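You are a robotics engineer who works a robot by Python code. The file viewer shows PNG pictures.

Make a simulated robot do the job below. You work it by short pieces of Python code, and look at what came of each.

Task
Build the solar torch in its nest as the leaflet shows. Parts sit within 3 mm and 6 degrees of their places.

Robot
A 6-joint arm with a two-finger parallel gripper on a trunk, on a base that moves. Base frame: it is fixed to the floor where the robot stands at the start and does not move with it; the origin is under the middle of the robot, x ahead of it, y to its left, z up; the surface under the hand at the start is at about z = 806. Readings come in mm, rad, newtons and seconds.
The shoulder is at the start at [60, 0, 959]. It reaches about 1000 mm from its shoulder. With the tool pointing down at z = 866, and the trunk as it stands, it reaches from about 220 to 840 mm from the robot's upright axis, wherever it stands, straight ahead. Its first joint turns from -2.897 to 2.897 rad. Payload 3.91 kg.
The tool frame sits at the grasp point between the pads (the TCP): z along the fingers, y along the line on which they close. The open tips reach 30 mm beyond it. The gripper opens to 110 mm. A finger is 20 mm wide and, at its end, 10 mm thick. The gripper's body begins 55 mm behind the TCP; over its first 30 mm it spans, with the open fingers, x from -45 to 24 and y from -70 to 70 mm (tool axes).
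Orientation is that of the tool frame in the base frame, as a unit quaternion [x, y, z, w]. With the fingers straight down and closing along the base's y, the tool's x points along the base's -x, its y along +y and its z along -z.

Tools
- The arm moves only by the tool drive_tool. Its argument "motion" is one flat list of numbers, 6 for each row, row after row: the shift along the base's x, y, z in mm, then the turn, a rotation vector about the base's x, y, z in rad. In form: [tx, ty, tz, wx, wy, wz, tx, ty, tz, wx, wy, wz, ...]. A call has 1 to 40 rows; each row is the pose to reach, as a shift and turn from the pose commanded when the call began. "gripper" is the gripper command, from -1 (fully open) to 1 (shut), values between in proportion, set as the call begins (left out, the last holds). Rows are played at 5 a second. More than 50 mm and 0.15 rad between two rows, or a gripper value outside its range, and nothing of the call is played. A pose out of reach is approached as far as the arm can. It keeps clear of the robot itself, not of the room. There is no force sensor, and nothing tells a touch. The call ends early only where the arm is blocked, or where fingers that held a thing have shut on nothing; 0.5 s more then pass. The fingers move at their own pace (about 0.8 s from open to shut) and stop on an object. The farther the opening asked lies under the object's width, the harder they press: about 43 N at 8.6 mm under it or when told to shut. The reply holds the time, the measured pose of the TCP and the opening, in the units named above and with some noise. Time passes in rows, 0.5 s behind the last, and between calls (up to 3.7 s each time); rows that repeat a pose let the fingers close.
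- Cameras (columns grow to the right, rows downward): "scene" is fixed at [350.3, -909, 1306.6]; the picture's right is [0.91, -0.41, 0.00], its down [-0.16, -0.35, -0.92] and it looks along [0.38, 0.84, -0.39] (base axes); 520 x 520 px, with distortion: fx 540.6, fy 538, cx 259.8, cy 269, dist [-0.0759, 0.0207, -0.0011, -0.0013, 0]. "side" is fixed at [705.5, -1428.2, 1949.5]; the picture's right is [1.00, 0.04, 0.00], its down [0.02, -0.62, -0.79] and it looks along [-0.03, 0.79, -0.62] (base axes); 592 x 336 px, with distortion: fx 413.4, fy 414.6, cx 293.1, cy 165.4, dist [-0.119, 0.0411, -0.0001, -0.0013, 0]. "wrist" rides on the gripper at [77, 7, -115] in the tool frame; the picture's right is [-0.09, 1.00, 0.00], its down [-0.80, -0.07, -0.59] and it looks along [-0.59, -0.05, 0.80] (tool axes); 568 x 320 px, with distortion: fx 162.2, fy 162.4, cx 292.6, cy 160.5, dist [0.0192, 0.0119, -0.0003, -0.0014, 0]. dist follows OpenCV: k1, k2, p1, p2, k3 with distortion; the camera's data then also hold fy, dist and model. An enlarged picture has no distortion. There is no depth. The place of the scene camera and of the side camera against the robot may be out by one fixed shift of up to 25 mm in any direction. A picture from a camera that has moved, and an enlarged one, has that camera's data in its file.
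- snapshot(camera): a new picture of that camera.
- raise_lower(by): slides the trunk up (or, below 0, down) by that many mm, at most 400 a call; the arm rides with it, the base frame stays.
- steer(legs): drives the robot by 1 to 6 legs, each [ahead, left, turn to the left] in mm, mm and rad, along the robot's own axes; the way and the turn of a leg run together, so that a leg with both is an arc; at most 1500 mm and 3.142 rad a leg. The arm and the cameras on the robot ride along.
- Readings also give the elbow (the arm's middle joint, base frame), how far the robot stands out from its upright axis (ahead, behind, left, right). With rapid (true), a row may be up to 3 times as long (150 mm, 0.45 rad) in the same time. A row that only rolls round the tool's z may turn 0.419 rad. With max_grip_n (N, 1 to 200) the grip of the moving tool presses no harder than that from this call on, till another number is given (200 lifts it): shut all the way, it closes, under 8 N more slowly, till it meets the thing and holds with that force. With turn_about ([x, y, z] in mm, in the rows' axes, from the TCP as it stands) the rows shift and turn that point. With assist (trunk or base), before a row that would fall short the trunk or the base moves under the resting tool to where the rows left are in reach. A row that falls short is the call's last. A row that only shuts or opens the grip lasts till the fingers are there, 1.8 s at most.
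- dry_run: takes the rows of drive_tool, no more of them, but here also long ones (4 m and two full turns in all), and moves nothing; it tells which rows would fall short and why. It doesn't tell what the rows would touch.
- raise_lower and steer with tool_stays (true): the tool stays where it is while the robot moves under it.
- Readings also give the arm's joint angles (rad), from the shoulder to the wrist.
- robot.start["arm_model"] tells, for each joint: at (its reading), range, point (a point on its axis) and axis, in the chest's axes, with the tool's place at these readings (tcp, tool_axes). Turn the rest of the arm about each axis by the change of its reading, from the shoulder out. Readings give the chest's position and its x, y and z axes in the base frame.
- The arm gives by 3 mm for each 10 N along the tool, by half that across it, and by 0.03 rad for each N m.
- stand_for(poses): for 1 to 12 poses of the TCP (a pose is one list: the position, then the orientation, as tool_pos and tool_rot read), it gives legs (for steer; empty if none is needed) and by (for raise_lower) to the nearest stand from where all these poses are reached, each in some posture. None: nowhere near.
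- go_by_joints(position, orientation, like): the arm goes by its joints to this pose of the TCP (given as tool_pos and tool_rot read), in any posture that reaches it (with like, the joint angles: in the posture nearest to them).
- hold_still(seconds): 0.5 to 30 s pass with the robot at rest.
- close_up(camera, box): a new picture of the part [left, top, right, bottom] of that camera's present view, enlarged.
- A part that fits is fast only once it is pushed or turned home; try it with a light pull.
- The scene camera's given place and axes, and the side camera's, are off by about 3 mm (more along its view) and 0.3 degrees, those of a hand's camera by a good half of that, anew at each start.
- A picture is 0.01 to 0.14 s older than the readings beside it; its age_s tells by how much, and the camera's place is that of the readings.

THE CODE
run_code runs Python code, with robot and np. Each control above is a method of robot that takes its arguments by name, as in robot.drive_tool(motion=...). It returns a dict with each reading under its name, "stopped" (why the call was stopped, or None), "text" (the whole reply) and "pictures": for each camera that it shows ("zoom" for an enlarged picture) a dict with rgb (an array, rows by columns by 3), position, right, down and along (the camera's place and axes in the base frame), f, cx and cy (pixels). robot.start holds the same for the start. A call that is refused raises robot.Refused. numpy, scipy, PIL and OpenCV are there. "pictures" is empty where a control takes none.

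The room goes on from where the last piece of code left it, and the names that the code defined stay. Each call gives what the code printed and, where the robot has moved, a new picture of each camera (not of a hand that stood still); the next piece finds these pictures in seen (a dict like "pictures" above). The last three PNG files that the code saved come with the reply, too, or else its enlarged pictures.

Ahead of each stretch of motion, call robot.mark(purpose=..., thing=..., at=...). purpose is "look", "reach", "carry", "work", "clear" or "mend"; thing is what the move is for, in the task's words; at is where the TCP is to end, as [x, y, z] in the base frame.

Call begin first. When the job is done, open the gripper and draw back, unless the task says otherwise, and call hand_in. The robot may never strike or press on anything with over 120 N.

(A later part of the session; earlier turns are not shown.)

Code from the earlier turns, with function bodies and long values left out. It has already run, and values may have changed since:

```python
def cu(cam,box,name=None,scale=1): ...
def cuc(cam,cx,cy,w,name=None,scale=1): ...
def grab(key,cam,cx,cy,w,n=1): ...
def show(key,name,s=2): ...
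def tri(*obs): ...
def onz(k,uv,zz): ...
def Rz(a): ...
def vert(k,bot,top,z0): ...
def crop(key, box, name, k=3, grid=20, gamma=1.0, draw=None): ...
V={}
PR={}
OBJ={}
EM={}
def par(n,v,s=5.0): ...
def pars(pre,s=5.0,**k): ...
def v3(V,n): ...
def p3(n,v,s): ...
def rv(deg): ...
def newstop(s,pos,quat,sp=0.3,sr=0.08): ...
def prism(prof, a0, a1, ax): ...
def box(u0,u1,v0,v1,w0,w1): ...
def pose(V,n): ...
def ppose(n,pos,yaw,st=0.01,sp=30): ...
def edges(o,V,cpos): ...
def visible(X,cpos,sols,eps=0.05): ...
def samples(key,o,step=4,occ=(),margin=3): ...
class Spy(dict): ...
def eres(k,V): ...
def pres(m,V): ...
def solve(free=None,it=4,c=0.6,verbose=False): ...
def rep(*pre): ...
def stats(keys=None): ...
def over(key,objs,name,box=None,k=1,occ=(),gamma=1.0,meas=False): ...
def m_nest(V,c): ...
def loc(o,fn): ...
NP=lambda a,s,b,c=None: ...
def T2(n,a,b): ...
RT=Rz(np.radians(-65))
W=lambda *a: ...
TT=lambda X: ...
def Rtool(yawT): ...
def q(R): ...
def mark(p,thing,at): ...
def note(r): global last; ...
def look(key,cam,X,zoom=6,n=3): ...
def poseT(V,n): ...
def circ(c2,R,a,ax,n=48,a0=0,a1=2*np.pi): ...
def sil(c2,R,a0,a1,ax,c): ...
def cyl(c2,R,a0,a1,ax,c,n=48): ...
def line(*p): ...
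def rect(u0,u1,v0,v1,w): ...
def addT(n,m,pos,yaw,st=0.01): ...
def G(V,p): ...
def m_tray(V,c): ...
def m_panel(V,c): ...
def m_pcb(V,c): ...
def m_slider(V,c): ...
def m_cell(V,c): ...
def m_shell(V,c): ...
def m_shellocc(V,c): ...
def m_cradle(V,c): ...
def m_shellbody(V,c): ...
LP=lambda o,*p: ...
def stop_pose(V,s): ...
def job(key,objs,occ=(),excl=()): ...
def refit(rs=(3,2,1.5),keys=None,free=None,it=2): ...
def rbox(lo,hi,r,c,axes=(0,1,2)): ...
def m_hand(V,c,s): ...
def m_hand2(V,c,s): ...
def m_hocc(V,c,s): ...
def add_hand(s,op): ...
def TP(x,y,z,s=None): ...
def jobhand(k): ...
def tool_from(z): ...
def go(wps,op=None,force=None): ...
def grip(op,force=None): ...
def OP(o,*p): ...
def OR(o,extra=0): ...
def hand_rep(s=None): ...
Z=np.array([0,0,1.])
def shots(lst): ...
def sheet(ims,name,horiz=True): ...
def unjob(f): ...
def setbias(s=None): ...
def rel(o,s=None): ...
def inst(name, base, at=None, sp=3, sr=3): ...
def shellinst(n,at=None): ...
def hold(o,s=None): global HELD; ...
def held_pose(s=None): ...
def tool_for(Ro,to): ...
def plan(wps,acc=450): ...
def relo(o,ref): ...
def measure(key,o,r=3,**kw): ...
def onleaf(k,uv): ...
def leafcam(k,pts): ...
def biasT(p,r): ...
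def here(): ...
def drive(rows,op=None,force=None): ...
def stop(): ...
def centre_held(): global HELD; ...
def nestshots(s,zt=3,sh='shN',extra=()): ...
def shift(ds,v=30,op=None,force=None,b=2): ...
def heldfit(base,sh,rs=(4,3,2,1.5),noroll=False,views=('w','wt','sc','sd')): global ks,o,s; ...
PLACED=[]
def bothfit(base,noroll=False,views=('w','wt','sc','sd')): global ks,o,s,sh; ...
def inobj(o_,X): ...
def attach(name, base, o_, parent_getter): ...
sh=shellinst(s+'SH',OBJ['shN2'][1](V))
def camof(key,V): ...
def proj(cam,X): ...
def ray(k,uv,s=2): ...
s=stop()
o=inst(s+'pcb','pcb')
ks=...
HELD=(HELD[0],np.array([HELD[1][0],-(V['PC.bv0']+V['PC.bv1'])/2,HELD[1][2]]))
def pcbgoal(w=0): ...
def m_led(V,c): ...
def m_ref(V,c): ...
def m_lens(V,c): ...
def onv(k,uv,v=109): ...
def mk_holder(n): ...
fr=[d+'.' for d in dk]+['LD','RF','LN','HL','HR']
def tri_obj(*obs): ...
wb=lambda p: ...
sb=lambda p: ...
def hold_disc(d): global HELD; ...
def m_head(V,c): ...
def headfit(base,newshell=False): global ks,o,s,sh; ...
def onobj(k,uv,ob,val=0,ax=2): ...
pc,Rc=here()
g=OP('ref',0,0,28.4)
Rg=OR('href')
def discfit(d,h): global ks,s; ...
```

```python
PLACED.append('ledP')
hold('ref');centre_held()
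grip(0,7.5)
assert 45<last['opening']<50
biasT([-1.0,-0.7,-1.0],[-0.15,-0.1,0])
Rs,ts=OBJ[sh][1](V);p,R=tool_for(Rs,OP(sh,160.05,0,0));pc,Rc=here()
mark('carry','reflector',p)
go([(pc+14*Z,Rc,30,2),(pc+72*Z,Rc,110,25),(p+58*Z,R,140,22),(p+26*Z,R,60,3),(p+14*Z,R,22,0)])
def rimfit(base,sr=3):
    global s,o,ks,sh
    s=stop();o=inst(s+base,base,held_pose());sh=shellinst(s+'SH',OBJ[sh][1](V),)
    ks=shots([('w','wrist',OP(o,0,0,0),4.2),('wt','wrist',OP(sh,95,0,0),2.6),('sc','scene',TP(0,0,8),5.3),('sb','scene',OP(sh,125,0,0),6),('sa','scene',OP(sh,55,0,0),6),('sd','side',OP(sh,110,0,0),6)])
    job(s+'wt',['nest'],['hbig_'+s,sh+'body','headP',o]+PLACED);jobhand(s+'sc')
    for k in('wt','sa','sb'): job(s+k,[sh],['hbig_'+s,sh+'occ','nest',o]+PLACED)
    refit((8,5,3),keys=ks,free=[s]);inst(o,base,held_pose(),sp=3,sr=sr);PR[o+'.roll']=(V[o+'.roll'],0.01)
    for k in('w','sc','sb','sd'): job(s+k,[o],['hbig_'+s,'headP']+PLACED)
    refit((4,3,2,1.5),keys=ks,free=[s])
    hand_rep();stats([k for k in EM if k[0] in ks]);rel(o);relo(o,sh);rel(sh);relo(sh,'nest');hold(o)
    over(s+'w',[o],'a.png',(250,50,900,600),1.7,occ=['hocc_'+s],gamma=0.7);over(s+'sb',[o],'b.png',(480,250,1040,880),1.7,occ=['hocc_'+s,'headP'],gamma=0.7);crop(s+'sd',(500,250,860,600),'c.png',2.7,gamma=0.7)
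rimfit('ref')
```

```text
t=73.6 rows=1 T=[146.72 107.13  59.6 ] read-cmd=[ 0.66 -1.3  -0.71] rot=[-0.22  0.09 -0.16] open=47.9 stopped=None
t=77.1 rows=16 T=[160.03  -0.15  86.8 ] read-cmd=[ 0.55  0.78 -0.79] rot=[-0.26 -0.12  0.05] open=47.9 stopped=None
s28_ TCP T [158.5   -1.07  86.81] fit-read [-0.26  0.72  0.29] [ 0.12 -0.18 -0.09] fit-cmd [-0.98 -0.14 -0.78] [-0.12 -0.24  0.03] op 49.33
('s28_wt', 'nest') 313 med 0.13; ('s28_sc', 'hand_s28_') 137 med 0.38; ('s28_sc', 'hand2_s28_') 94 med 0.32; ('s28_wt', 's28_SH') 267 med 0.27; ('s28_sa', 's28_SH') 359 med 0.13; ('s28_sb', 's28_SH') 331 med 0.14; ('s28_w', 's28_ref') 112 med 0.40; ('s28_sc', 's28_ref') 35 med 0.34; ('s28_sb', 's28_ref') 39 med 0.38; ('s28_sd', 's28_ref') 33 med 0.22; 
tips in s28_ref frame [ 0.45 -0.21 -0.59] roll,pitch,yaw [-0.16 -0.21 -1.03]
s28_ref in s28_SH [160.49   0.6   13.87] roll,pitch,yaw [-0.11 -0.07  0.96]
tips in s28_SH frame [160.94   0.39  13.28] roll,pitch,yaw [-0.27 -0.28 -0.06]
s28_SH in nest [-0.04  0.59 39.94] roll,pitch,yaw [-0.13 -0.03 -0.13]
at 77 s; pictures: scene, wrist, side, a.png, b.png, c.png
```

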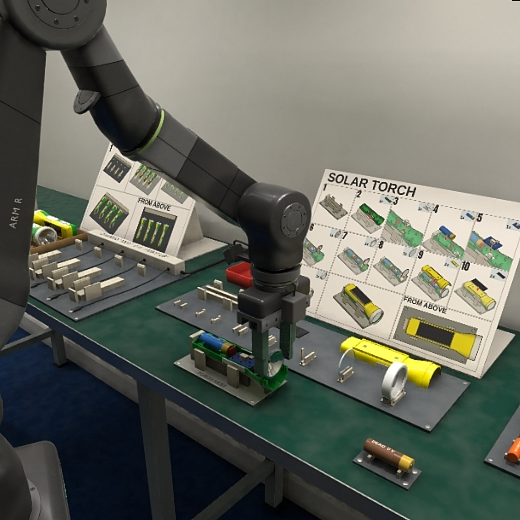

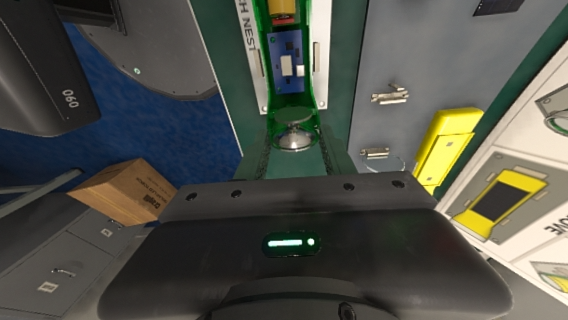

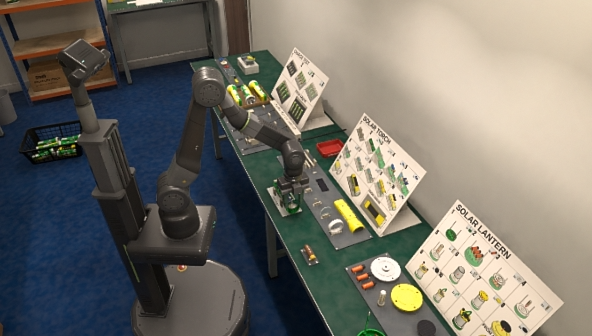

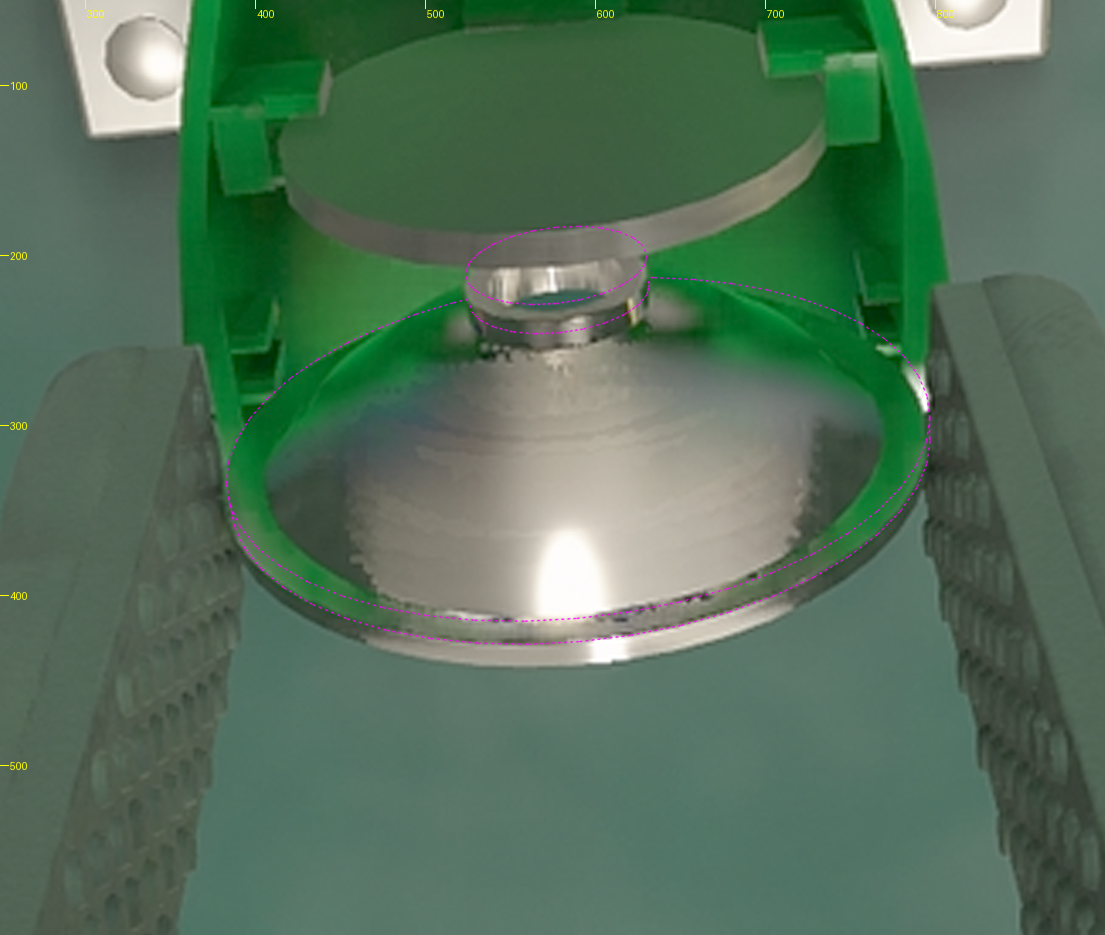

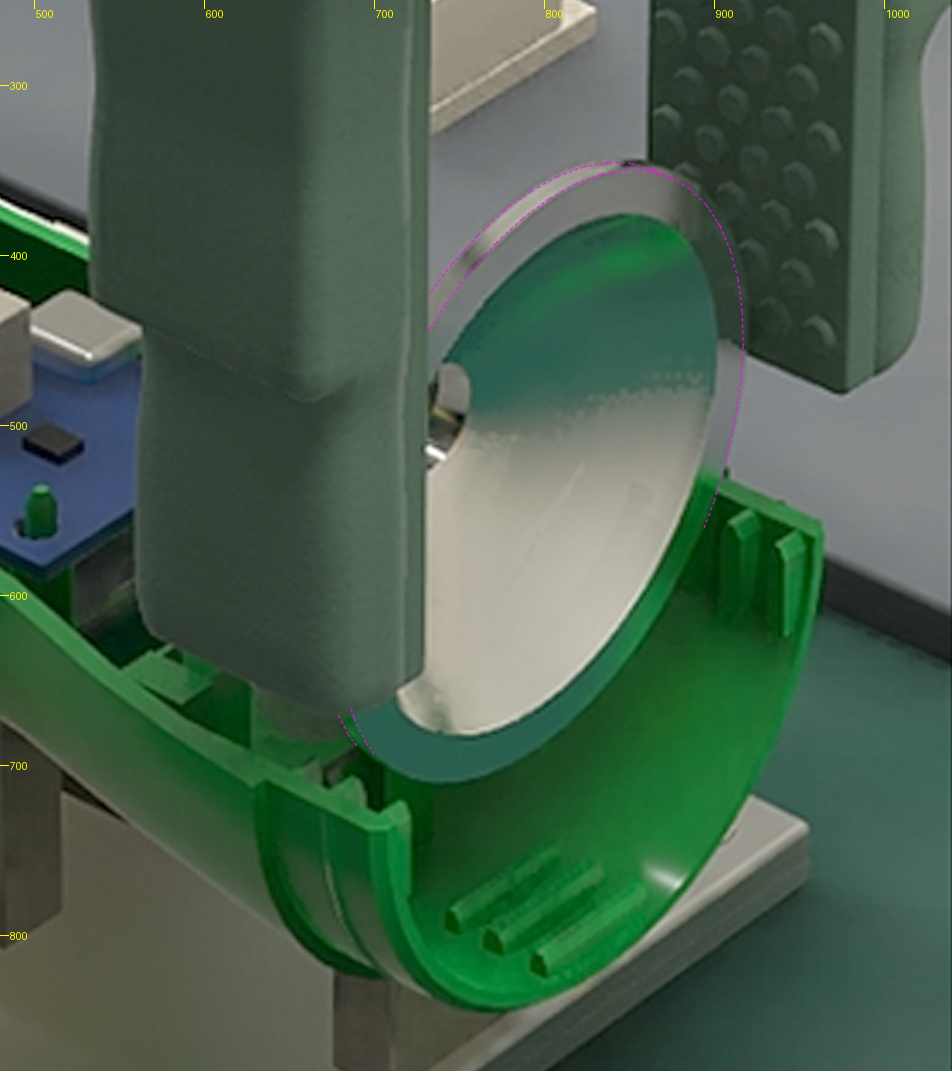

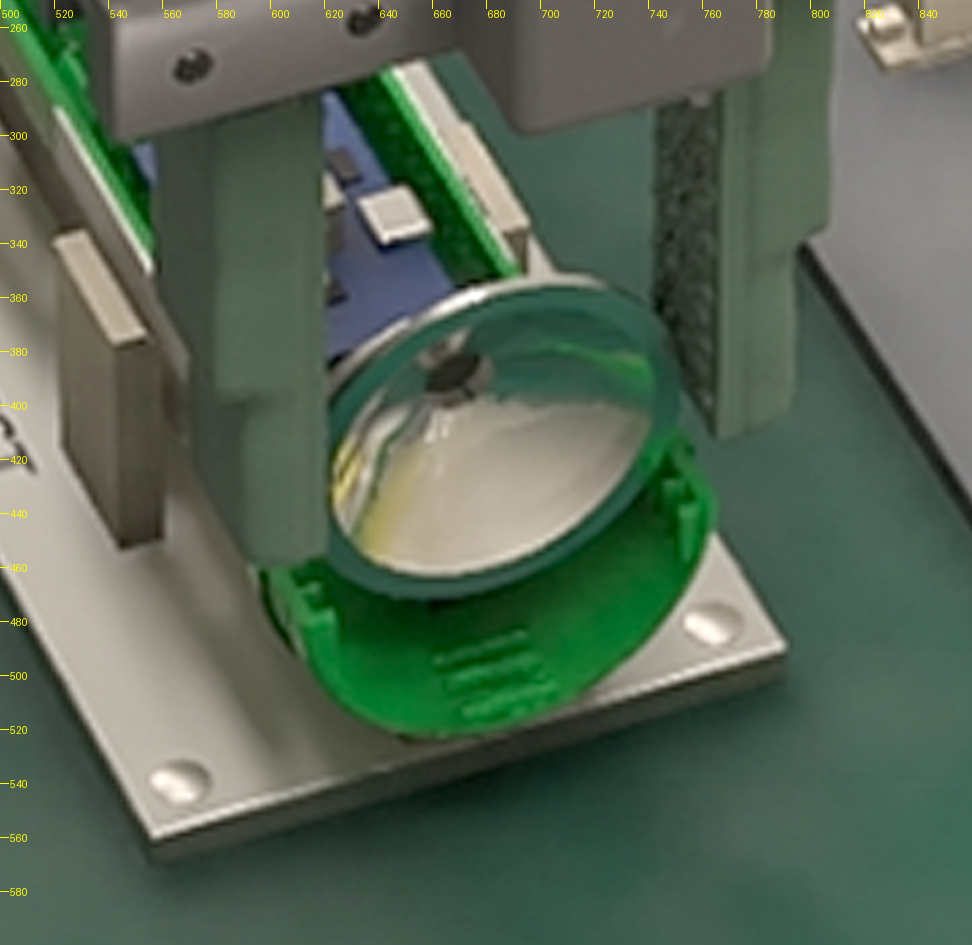

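```python
print([np.hypot(*onobj('sc_led',p_,'ref',0.85,0)[1:]) for p_ in[(722,448),(767,520),(660,490)]])
par('RF.ri',20.4,0.5)
def m_ref(V,c): g=G(V,'RF');return [cyl((0,0),g('r'),-g('t'),g('t'),0,c),np.concatenate([circ((0,0),g('nr'),g('n0'),0,24),circ((0,0),g('nr'),g('n1'),0,24)])],[circ((0,0),g('ri'),g('t'),0)]
OBJ['ref']=(m_ref,OBJ['ref'][1])
refit((2,1.5),keys=['ref'],free=['RF','ref.']);rep('RF')
def m_headwall(V,c):
    S=[];th=np.linspace(np.pi,2*np.pi,11)
    for a,b in zip(th[:-1],th[1:]): S.append(prism([(r*np.cos(t),r*np.sin(t)) for r,t in((25,a),(27.5,a),(27.5,b),(25,b))],140,168.2,0))
    S+=[box(157.5,167.3,-25,-22,-10,0)];return S,[]
OBJ['headW']=(m_headwall,lambda V:OBJ[sh][1](V))
def multifit(base,pitches=(-6,-3,0,3,6)):
    for k in('w','sc','sb','sd'): job(s+k,[o],['hbig_'+s,'headW']+PLACED)
    kk=[(s+k,o) for k in('w','sc','sb','sd')];R0,t0=OBJ[o][1](V);R0=OBJ[sh][1](V)[0];best=[]
    for pt in pitches:
        inst(o,base,(R0@rv([0,pt,0]),t0));PR[o+'.roll']=(V[o+'.roll'],0.01)
        refit((3,2,1.5,1.5),keys=kk,free=[o+'.']);r=np.concatenate([eres(k,V)[0] for k in kk if k in EM]);sc_=np.exp(-(r/0.4)**2/2).sum()
        print(pt,round(sc_),end=' ');relo(o,sh);best.append((sc_,OBJ[o][1](V)))
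    inst(o,base,max(best,key=lambda b:b[0])[1]);PR[o+'.roll']=(V[o+'.roll'],0.01);refit((1.5,1.5),keys=ks,free=[s]);stats(kk);hand_rep();rel(o);relo(o,sh);rel(sh);hold(o)
    over(s+'w',[o],'a.png',(250,50,900,600),1.7,occ=['hocc_'+s]+PLACED,gamma=0.7);over(s+'sb',[o],'b.png',(480,250,1040,880),1.7,occ=['hocc_'+s,'headW'],gamma=0.7);over(s+'sd',[o],'c.png',(500,250,860,600),2.7,occ=['hocc_'+s,'headW'],gamma=0.7)
multifit('ref')
```

```text
[np.float64(20.491148244928382), np.float64(20.213949340666858), np.float64(19.791648124898398)]
RF .r=24.24(0.01) .t=0.84(0.01) .nr=5.98(0.01) .n0=-13.11(0.01) .n1=-11.05(0.02) .ri=20.54(0.02)
-6 95 s28_ref in s28_SH [160.61   0.61  13.65] roll,pitch,yaw [ 0.01 -5.19  0.11]
-3 143 s28_ref in s28_SH [160.06   0.59  14.5 ] roll,pitch,yaw [-0.01 -1.65 -0.34]
0 295 s28_ref in s28_SH [160.18   1.    14.07] roll,pitch,yaw [-0.    1.05  0.15]
3 377 s28_ref in s28_SH [160.93   0.31  14.83] roll,pitch,yaw [-0.01  1.35  0.25]
6 258 s28_ref in s28_SH [160.96   0.7   14.11] roll,pitch,yaw [-0.05  2.79  1.  ]
('s28_w', 's28_ref') 172 med 0.14; ('s28_sc', 's28_ref') 101 med 0.16; ('s28_sb', 's28_ref') 126 med 0.09; ('s28_sd', 's28_ref') 96 med 0.18; 
s28_ TCP T [158.37  -1.05  86.56] fit-read [-0.39  0.74  0.04] [ 0.03 -0.26 -0.13] fit-cmd [-1.11 -0.12 -1.03] [-0.21 -0.31 -0.01] op 49.50
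tips in s28_ref frame [ 0.08  0.01 -1.67] roll,pitch,yaw [-0.36 -1.58 -0.36]
s28_ref in s28_SH [160.85   0.36  14.7 ] roll,pitch,yaw [-0.    1.25  0.27]
tips in s28_SH frame [160.9    0.37  13.02] roll,pitch,yaw [-0.35 -0.33 -0.08]
at 77 s; pictures: a.png, b.png, c.png
```

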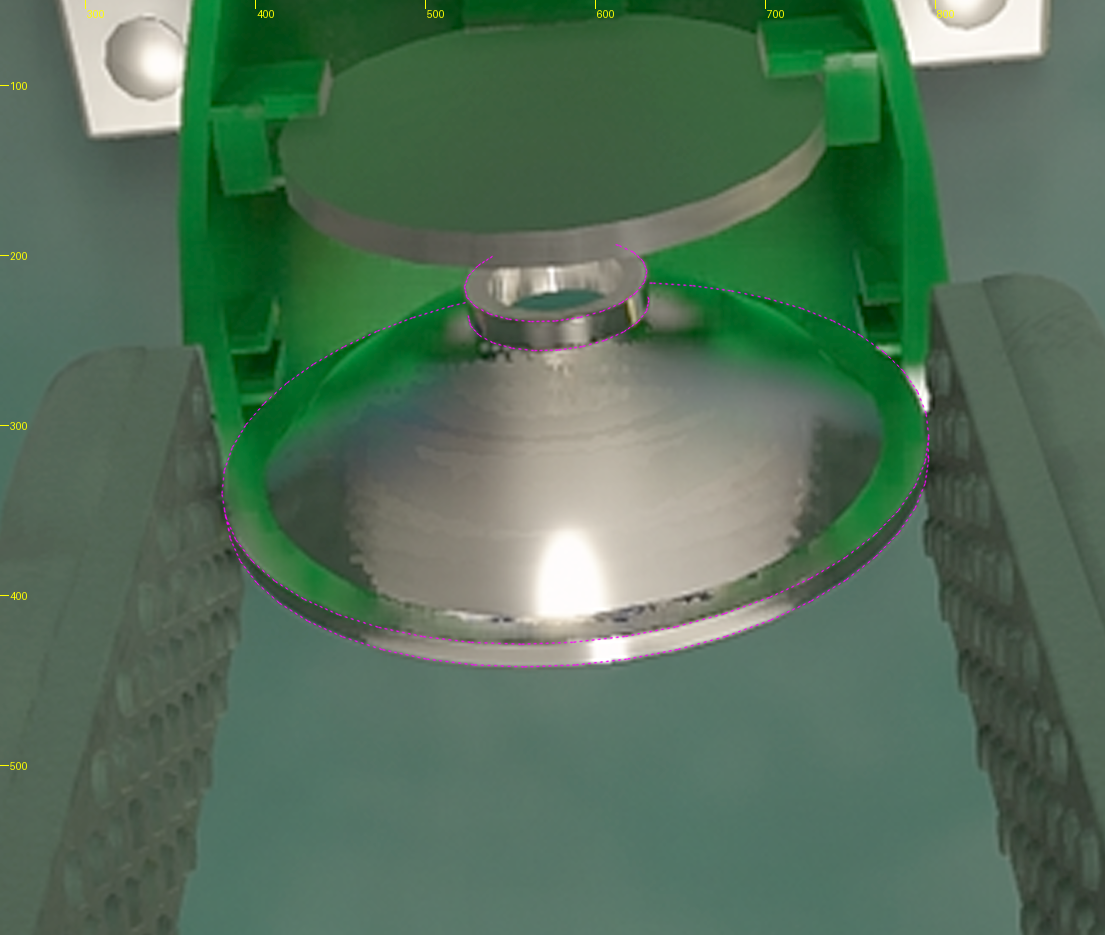

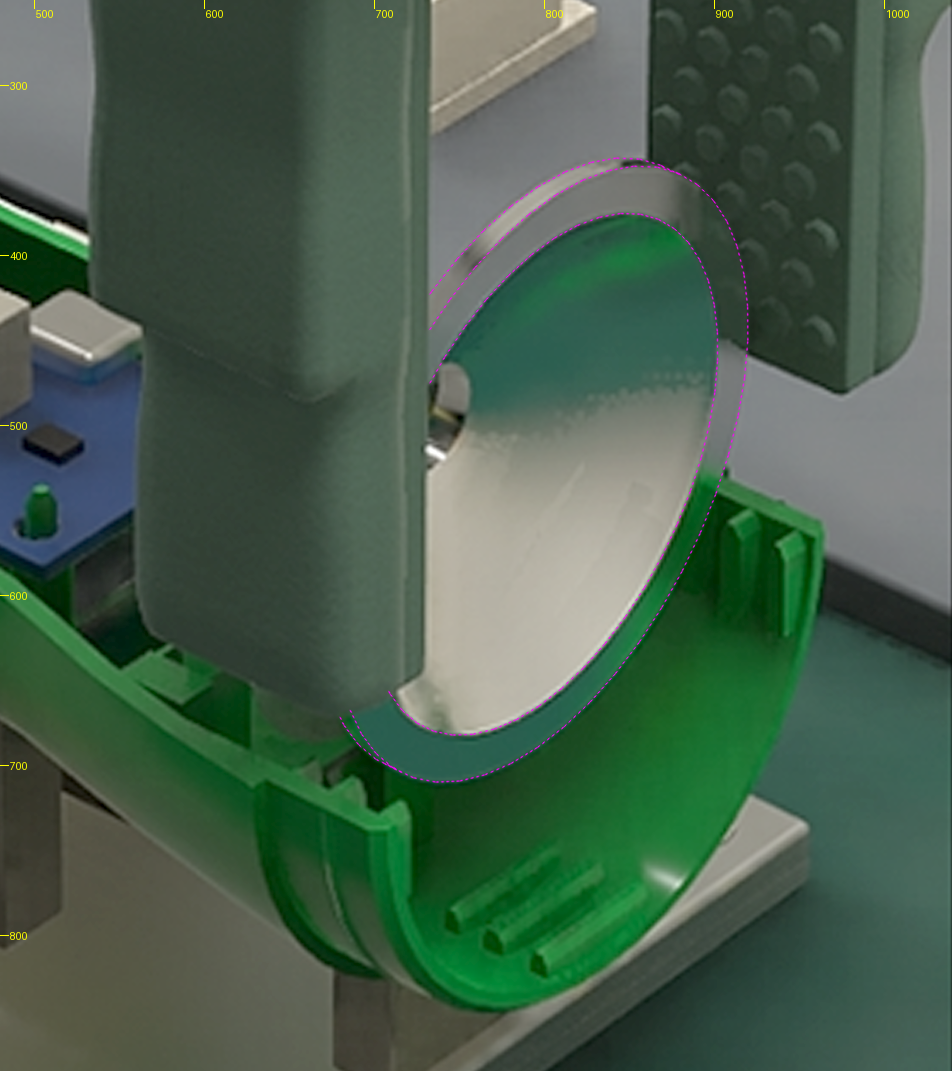

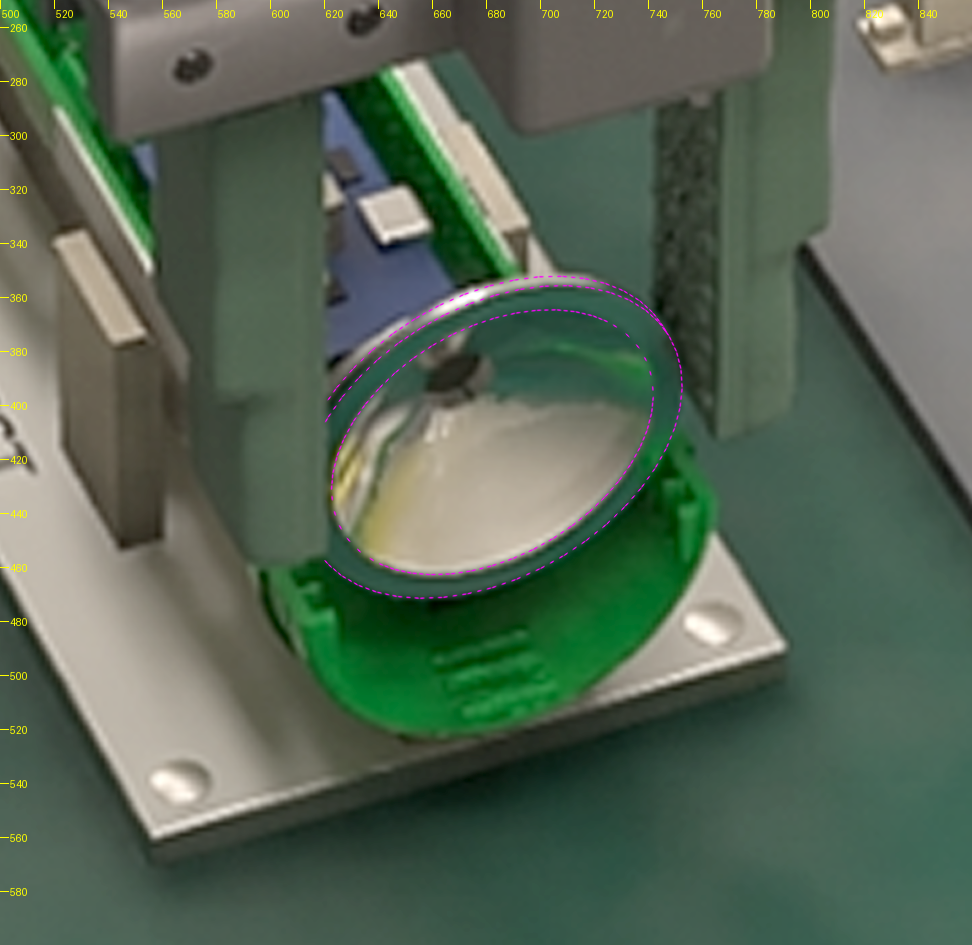

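```python
d=OP(sh,160.2,0,2.3)-OP(o,0,0,0)+RT@[0.0,0.25,0]
mark('carry','reflector',TP(0,0,0)+d)
shift([d+10.5*Z,d],[8,12])
def rimfit(base,pitches=(-2,0,2)):
    global s,o,ks,sh
    s=stop();o=inst(s+base,base,held_pose());sh=shellinst(s+'SH',OBJ[sh][1](V),)
    ks=shots([('w','wrist',OP(o,0,0,0),4.2),('wt','wrist',OP(sh,95,0,0),2.6),('sc','scene',TP(0,0,8),5.3),('sb','scene',OP(sh,125,0,0),6),('sa','scene',OP(sh,55,0,0),6),('sd','side',OP(sh,110,0,0),6)])
    job(s+'wt',['nest'],['hbig_'+s,sh+'body','headP',o]+PLACED);jobhand(s+'sc')
    for k in('wt','sa','sb'): job(s+k,[sh],['hbig_'+s,sh+'occ','nest',o]+PLACED)
    refit((8,5,3,2,1.5),keys=ks,free=[s]);inst(o,base,held_pose());multifit(base,pitches);relo(sh,'nest')
rimfit('ref')
```

```text
t=78.9 rows=7 T=[158.4   -0.82  74.5 ] read-cmd=[-0.45  0.24 -0.7 ] rot=[-0.1  -0.16  0.05] open=47.9 stopped=None
-2 367 s29_ref in s29_SH [160.14   0.14   2.28] roll,pitch,yaw [ 0.   -0.14  0.19]
0 367 s29_ref in s29_SH [160.15   0.14   2.28] roll,pitch,yaw [ 0.   -0.14  0.19]
2 367 s29_ref in s29_SH [160.14   0.14   2.28] roll,pitch,yaw [ 0.   -0.14  0.18]
('s29_w', 's29_ref') 125 med 0.15; ('s29_sc', 's29_ref') 95 med 0.09; ('s29_sb', 's29_ref') 122 med 0.07; ('s29_sd', 's29_ref') 94 med 0.21; 
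s29_ TCP T [157.49  -1.1   74.15] fit-read [-0.54 -0.32 -0.21] [-0.02 -0.14  0.06] fit-cmd [-1.35 -0.04 -1.05] [-0.21 -0.23  0.18] op 49.74
tips in s29_ref frame [-0.11  0.06 -1.47] roll,pitch,yaw [-0.32 -0.19 -0.18]
s29_ref in s29_SH [160.13   0.13   2.29] roll,pitch,yaw [-0.01 -0.15  0.18]
tips in s29_SH frame [160.02   0.18   0.82] roll,pitch,yaw [-0.32 -0.34 -0.01]
s29_SH in nest [-0.14  0.5  39.92] roll,pitch,yaw [-0.17  0.03 -0.05]
at 79 s; pictures: scene, wrist, side, a.png, b.png, c.png
```

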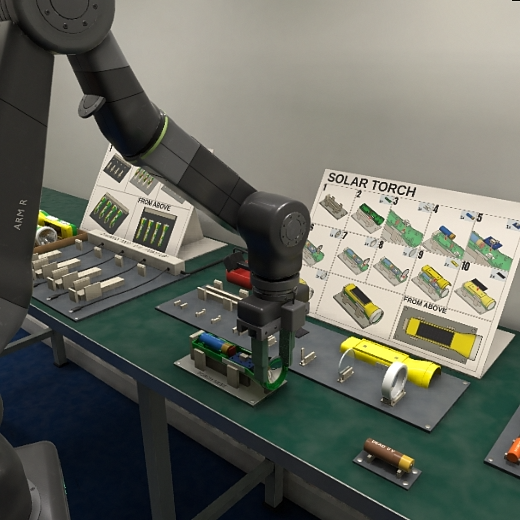

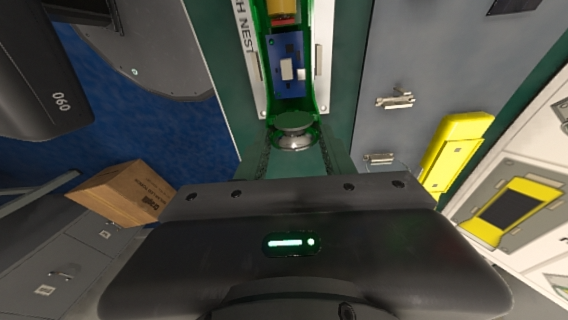

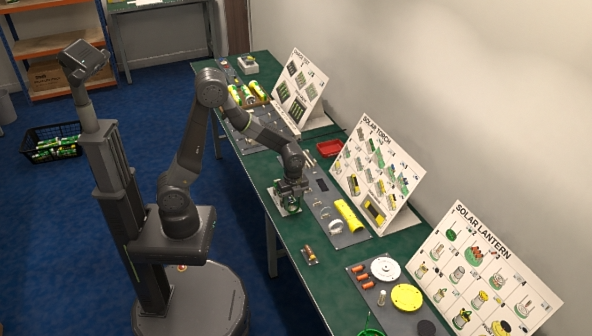

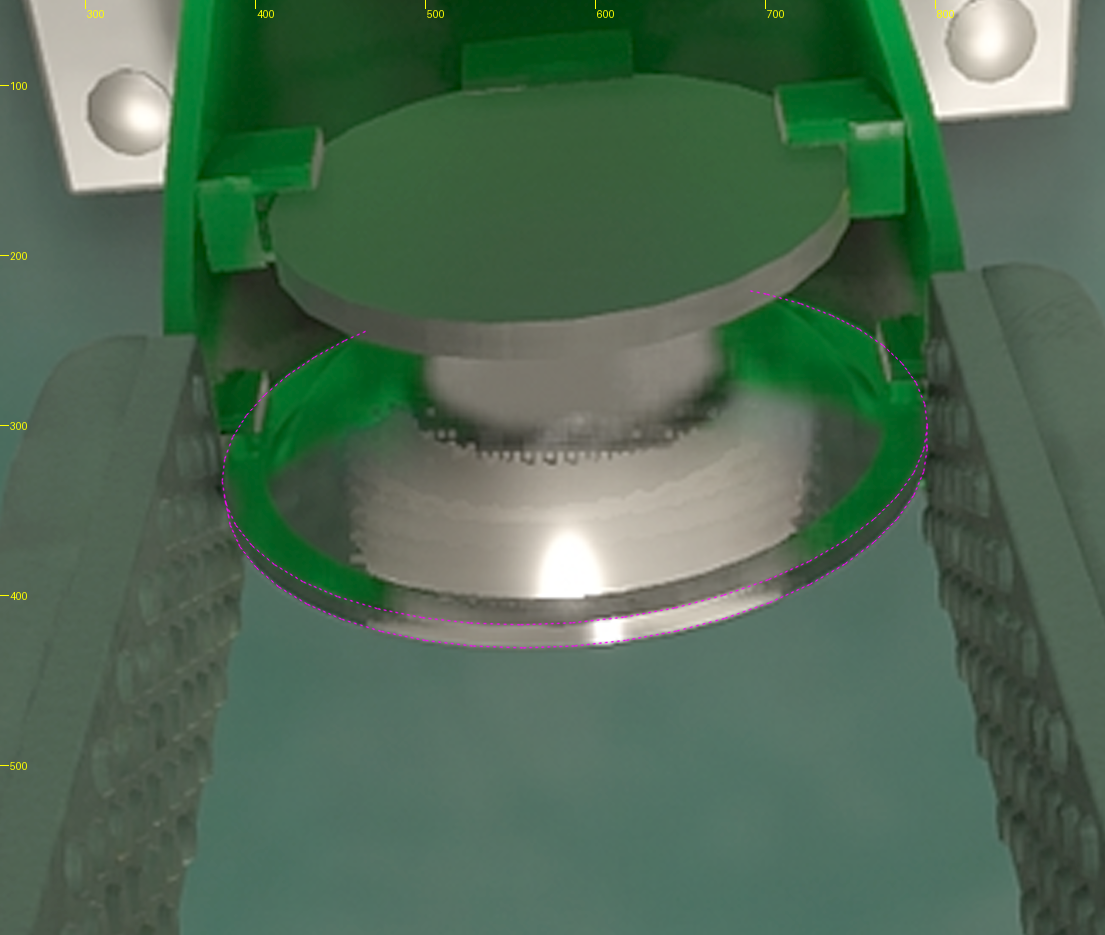

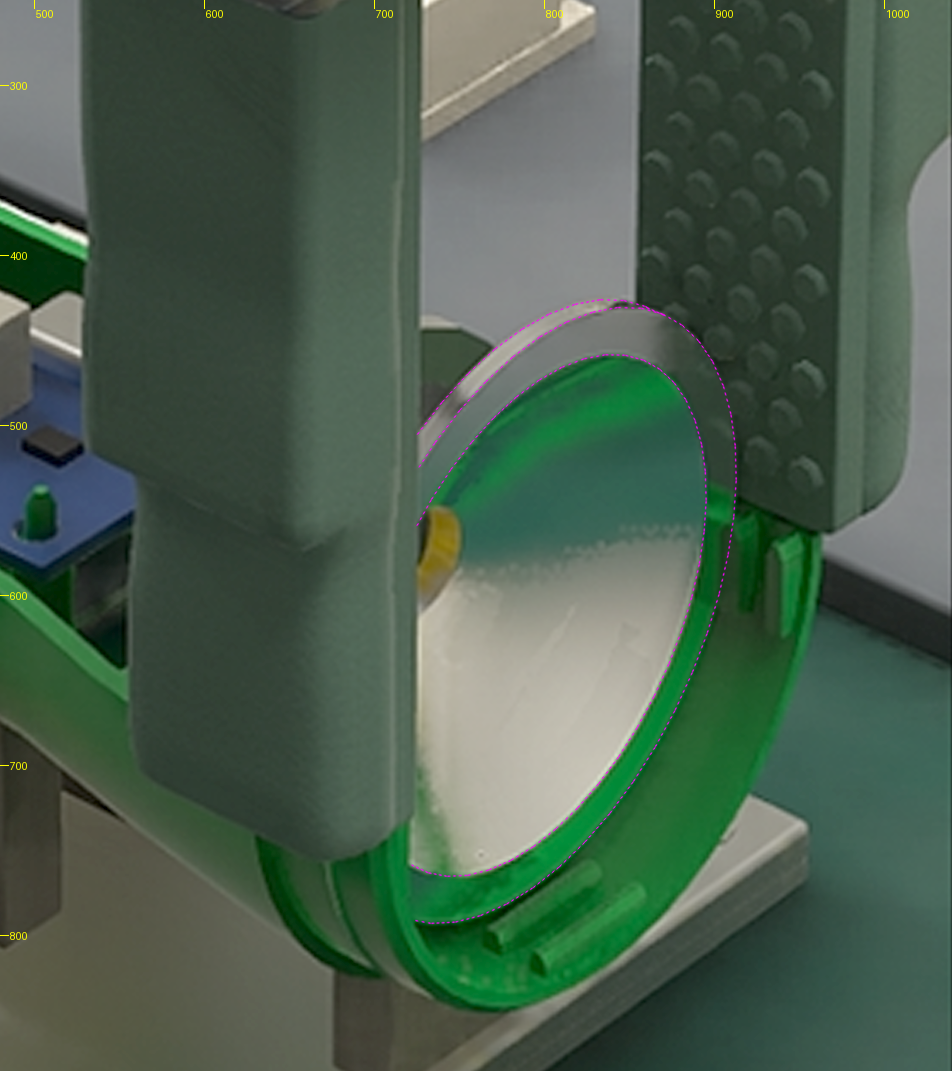

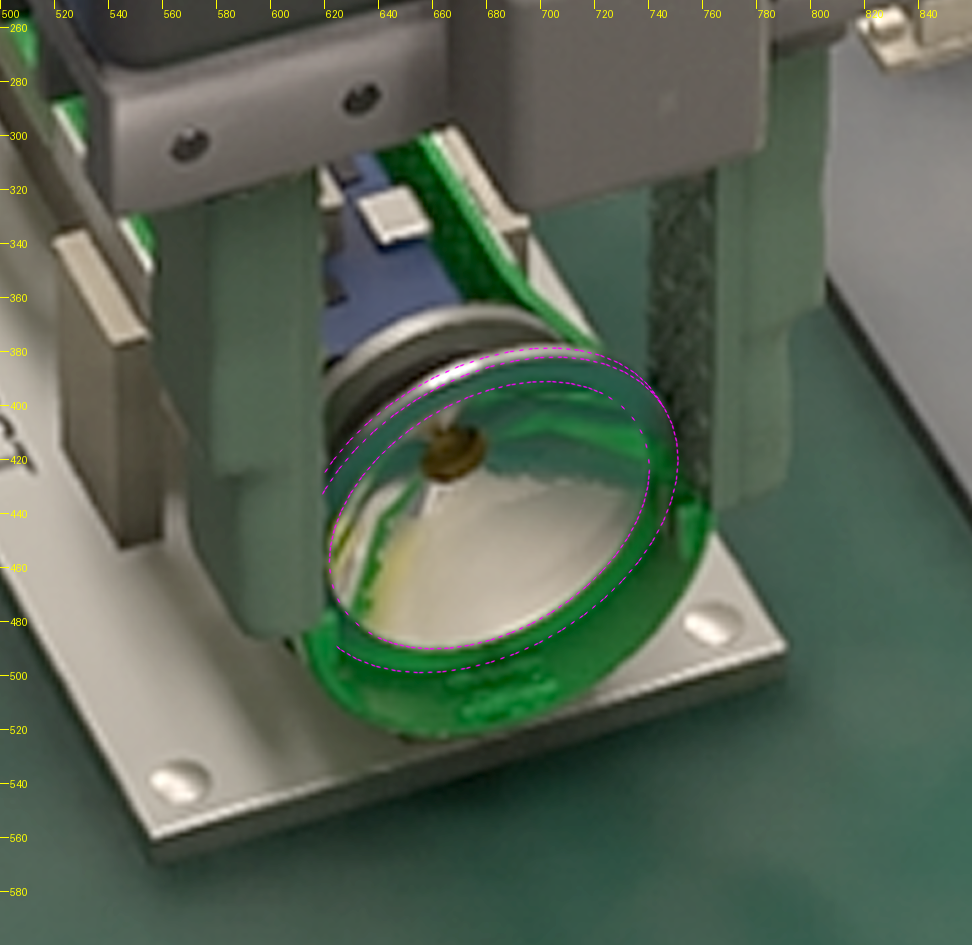

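```python
mark('clear','reflector',here()[0])
grip(62)
HELD=(HELD[0],HELD[1]+[0,0,2.4])
rimfit('ref')
```

```text
t=79.8 rows=1 T=[158.52  -0.55  74.3 ] read-cmd=[-0.32  0.52 -0.9 ] rot=[-0.26 -0.12  0.05] open=61.9 stopped=None
-2 154 s30_ref in s30_SH [159.76   0.16  -0.86] roll,pitch,yaw [-0.01 -0.6  -0.69]
0 281 s30_ref in s30_SH [160.46  -0.12  -0.73] roll,pitch,yaw [ 0.01  1.64 -0.23]
2 359 s30_ref in s30_SH [160.49  -0.07  -0.85] roll,pitch,yaw [ 0.    1.8  -0.07]
('s30_w', 's30_ref') 115 med 0.10; ('s30_sc', 's30_ref') 103 med 0.13; ('s30_sb', 's30_ref') 129 med 0.17; ('s30_sd', 's30_ref') 93 med 0.30; 
s30_ TCP T [157.53  -1.06  73.8 ] fit-read [-0.63 -0.52 -0.34] [ 0.03 -0.12 -0.07] fit-cmd [-1.31  0.   -1.39] [-0.22 -0.18  0.04] op 63.49
tips in s30_ref frame [-0.51  0.18  1.18] roll,pitch,yaw [-0.35 -2.03 -0.15]
s30_ref in s30_SH [160.48  -0.05  -0.88] roll,pitch,yaw [ 0.01  1.77 -0.06]
tips in s30_SH frame [160.01   0.13   0.31] roll,pitch,yaw [-0.35 -0.26 -0.19]
s30_SH in nest [-0.11  0.44 39.99] roll,pitch,yaw [-0.16 -0.01  0.01]
at 80 s; pictures: scene, wrist, side, a.png, b.png, c.png
```

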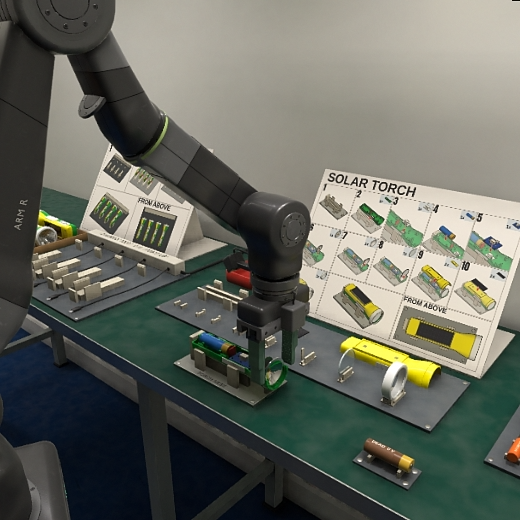

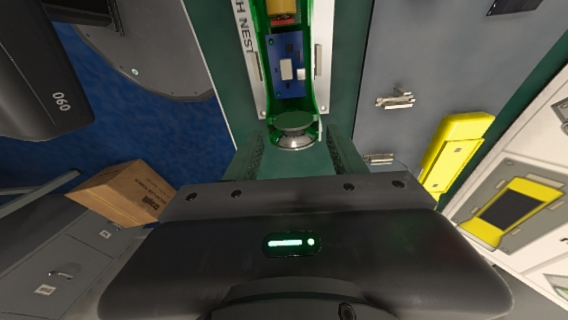

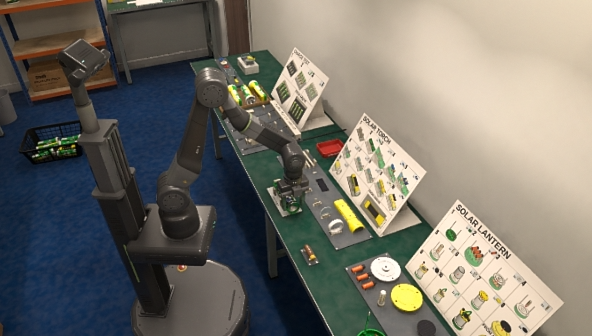

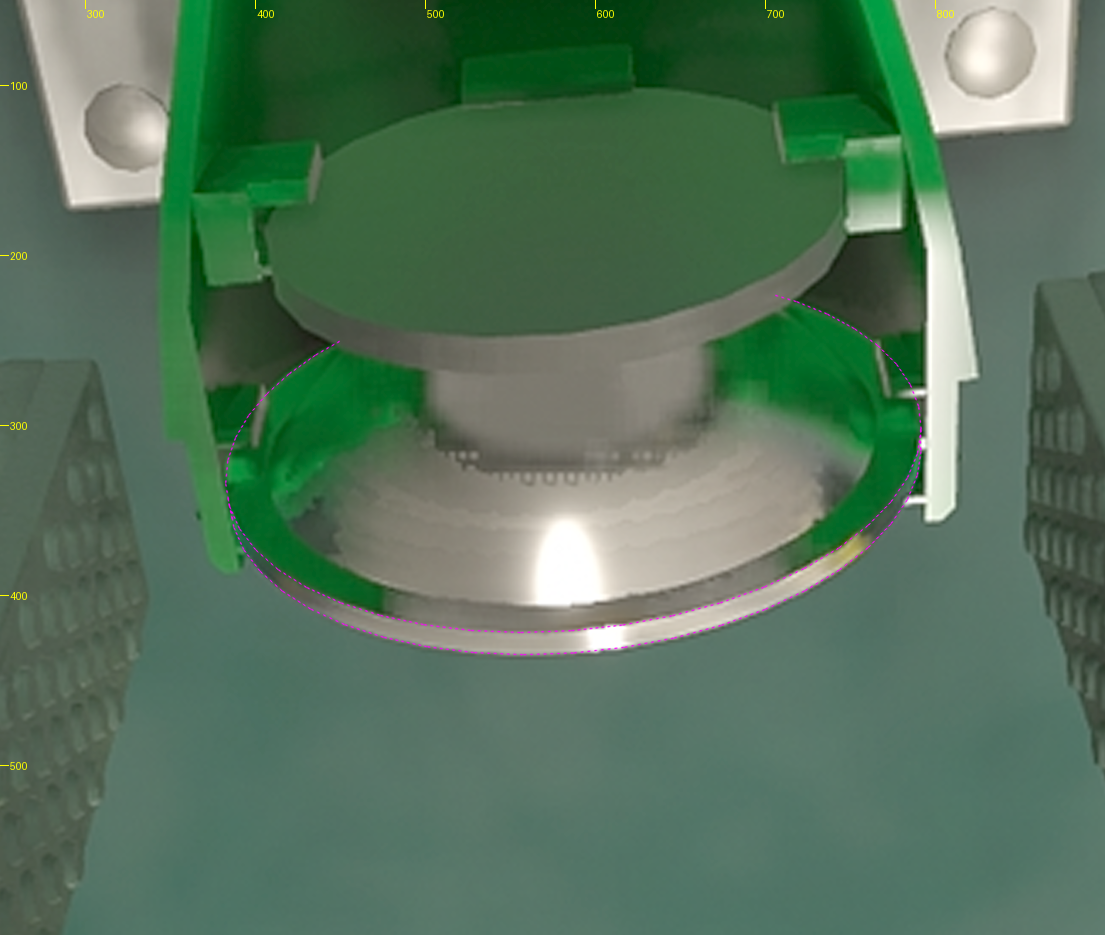

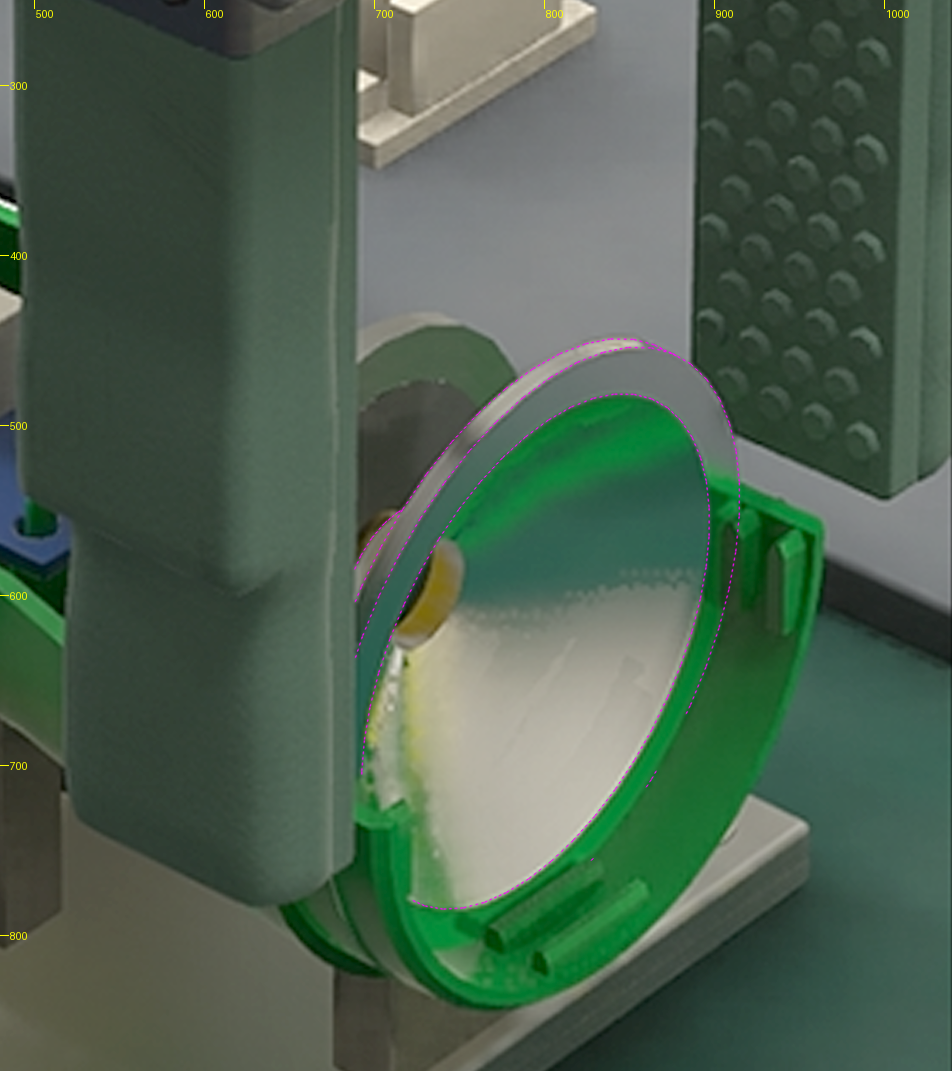

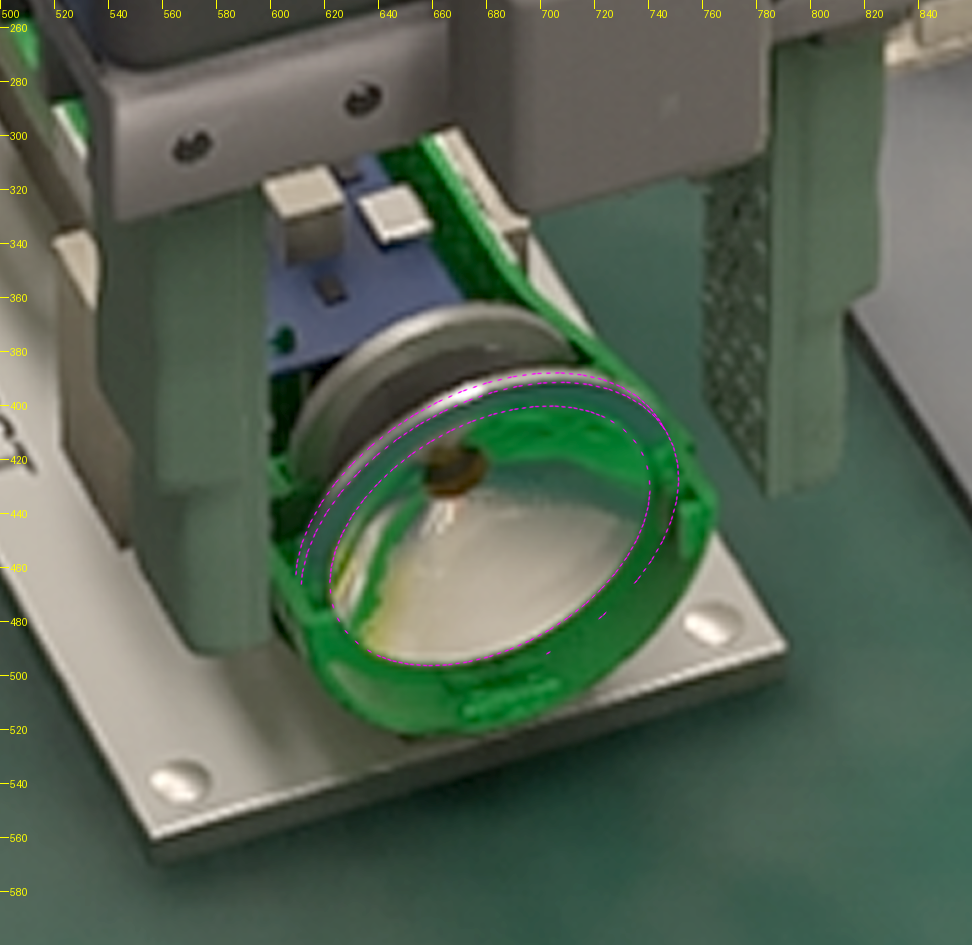

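```python
attach('refP','ref',o,None)
biasT([-0.9,-0.7,-0.7],[-0.2,-0.18,0.0]);pc,Rc=here()
g=OP('lens',0,-0.3,28.5);Rg=OR('hlens')
mark('reach','lens',g)
go([(pc+14*Z,Rc,70,3),(pc+48*Z,Rc,130,20),(g+58*Z,Rg,160,24),(g+26*Z,Rg,90,5),(g+8*Z,Rg,55,2),(g,Rg,22,0)])
def discfit(d,h,lm):
    global s,ks
    s=stop()
    ks=shots([('w','wrist',OP(d,0,0,0),3.8),('sc','scene',TP(0,0,5),5.2),('wn','wrist',OP('nest',140,40,10),2.8),('wp','wrist',OP(lm,0,0,5),5)])
    job(s+'w',[d,h],['hbig_'+s,d,h] if d!='lens' else ['hbig_'+s,h]);job(s+'wn',['nest','tray'],['hbig_'+s,sh+'body','headP']+PLACED);job(s+'wp',[lm],['hbig_'+s,d]);jobhand(s+'sc')
    refit((8,5,3,2,1.5),keys=ks,free=[s]);hand_rep();stats([k for k in EM if k[0] in ks]);rel(d);rel(h)
    over(s+'w',[d,h,'hand_'+s],'a.png',occ=['hocc_'+s,d,h]);over(s+'sc',[d,'hand_'+s,'hand2_'+s],'b.png',occ=['hocc_'+s])
discfit('lens','hlens','href')
shots([('wtop','wrist',W(225,190,15),2.8)]);show(s+'wtop','c.png');sLENS=s
```

```text
t=83.1 rows=14 T=[220.85 108.98  59.6 ] read-cmd=[ 0.1  -0.12 -0.33] rot=[-0.17 -0.43  0.06] open=61.9 stopped=None
s31_ TCP T [220.04 108.55  58.94] fit-read [-0.7  -1.16  0.2 ] [-0.01  0.21  0.05] fit-cmd [-0.71 -0.55 -0.99] [-0.15 -0.12 -0.07] op 63.63
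('s31_w', 'lens') 84 med 0.82; ('s31_w', 'hlens') 204 med 0.97; ('s31_wn', 'nest') 193 med 0.51; ('s31_wp', 'href') 357 med 0.32; ('s31_sc', 'hand_s31_') 125 med 0.26; ('s31_sc', 'hand2_s31_') 85 med 0.51; 
tips in lens frame [ 0.16 -0.12 -1.79] roll,pitch,yaw [ 0.05  0.05 -0.51]
tips in hlens frame [ 0.08  0.74 25.53] roll,pitch,yaw [ 0.05  0.06 -0.07]
at 83 s; pictures: scene, wrist, side, a.png, b.png, c.png
```

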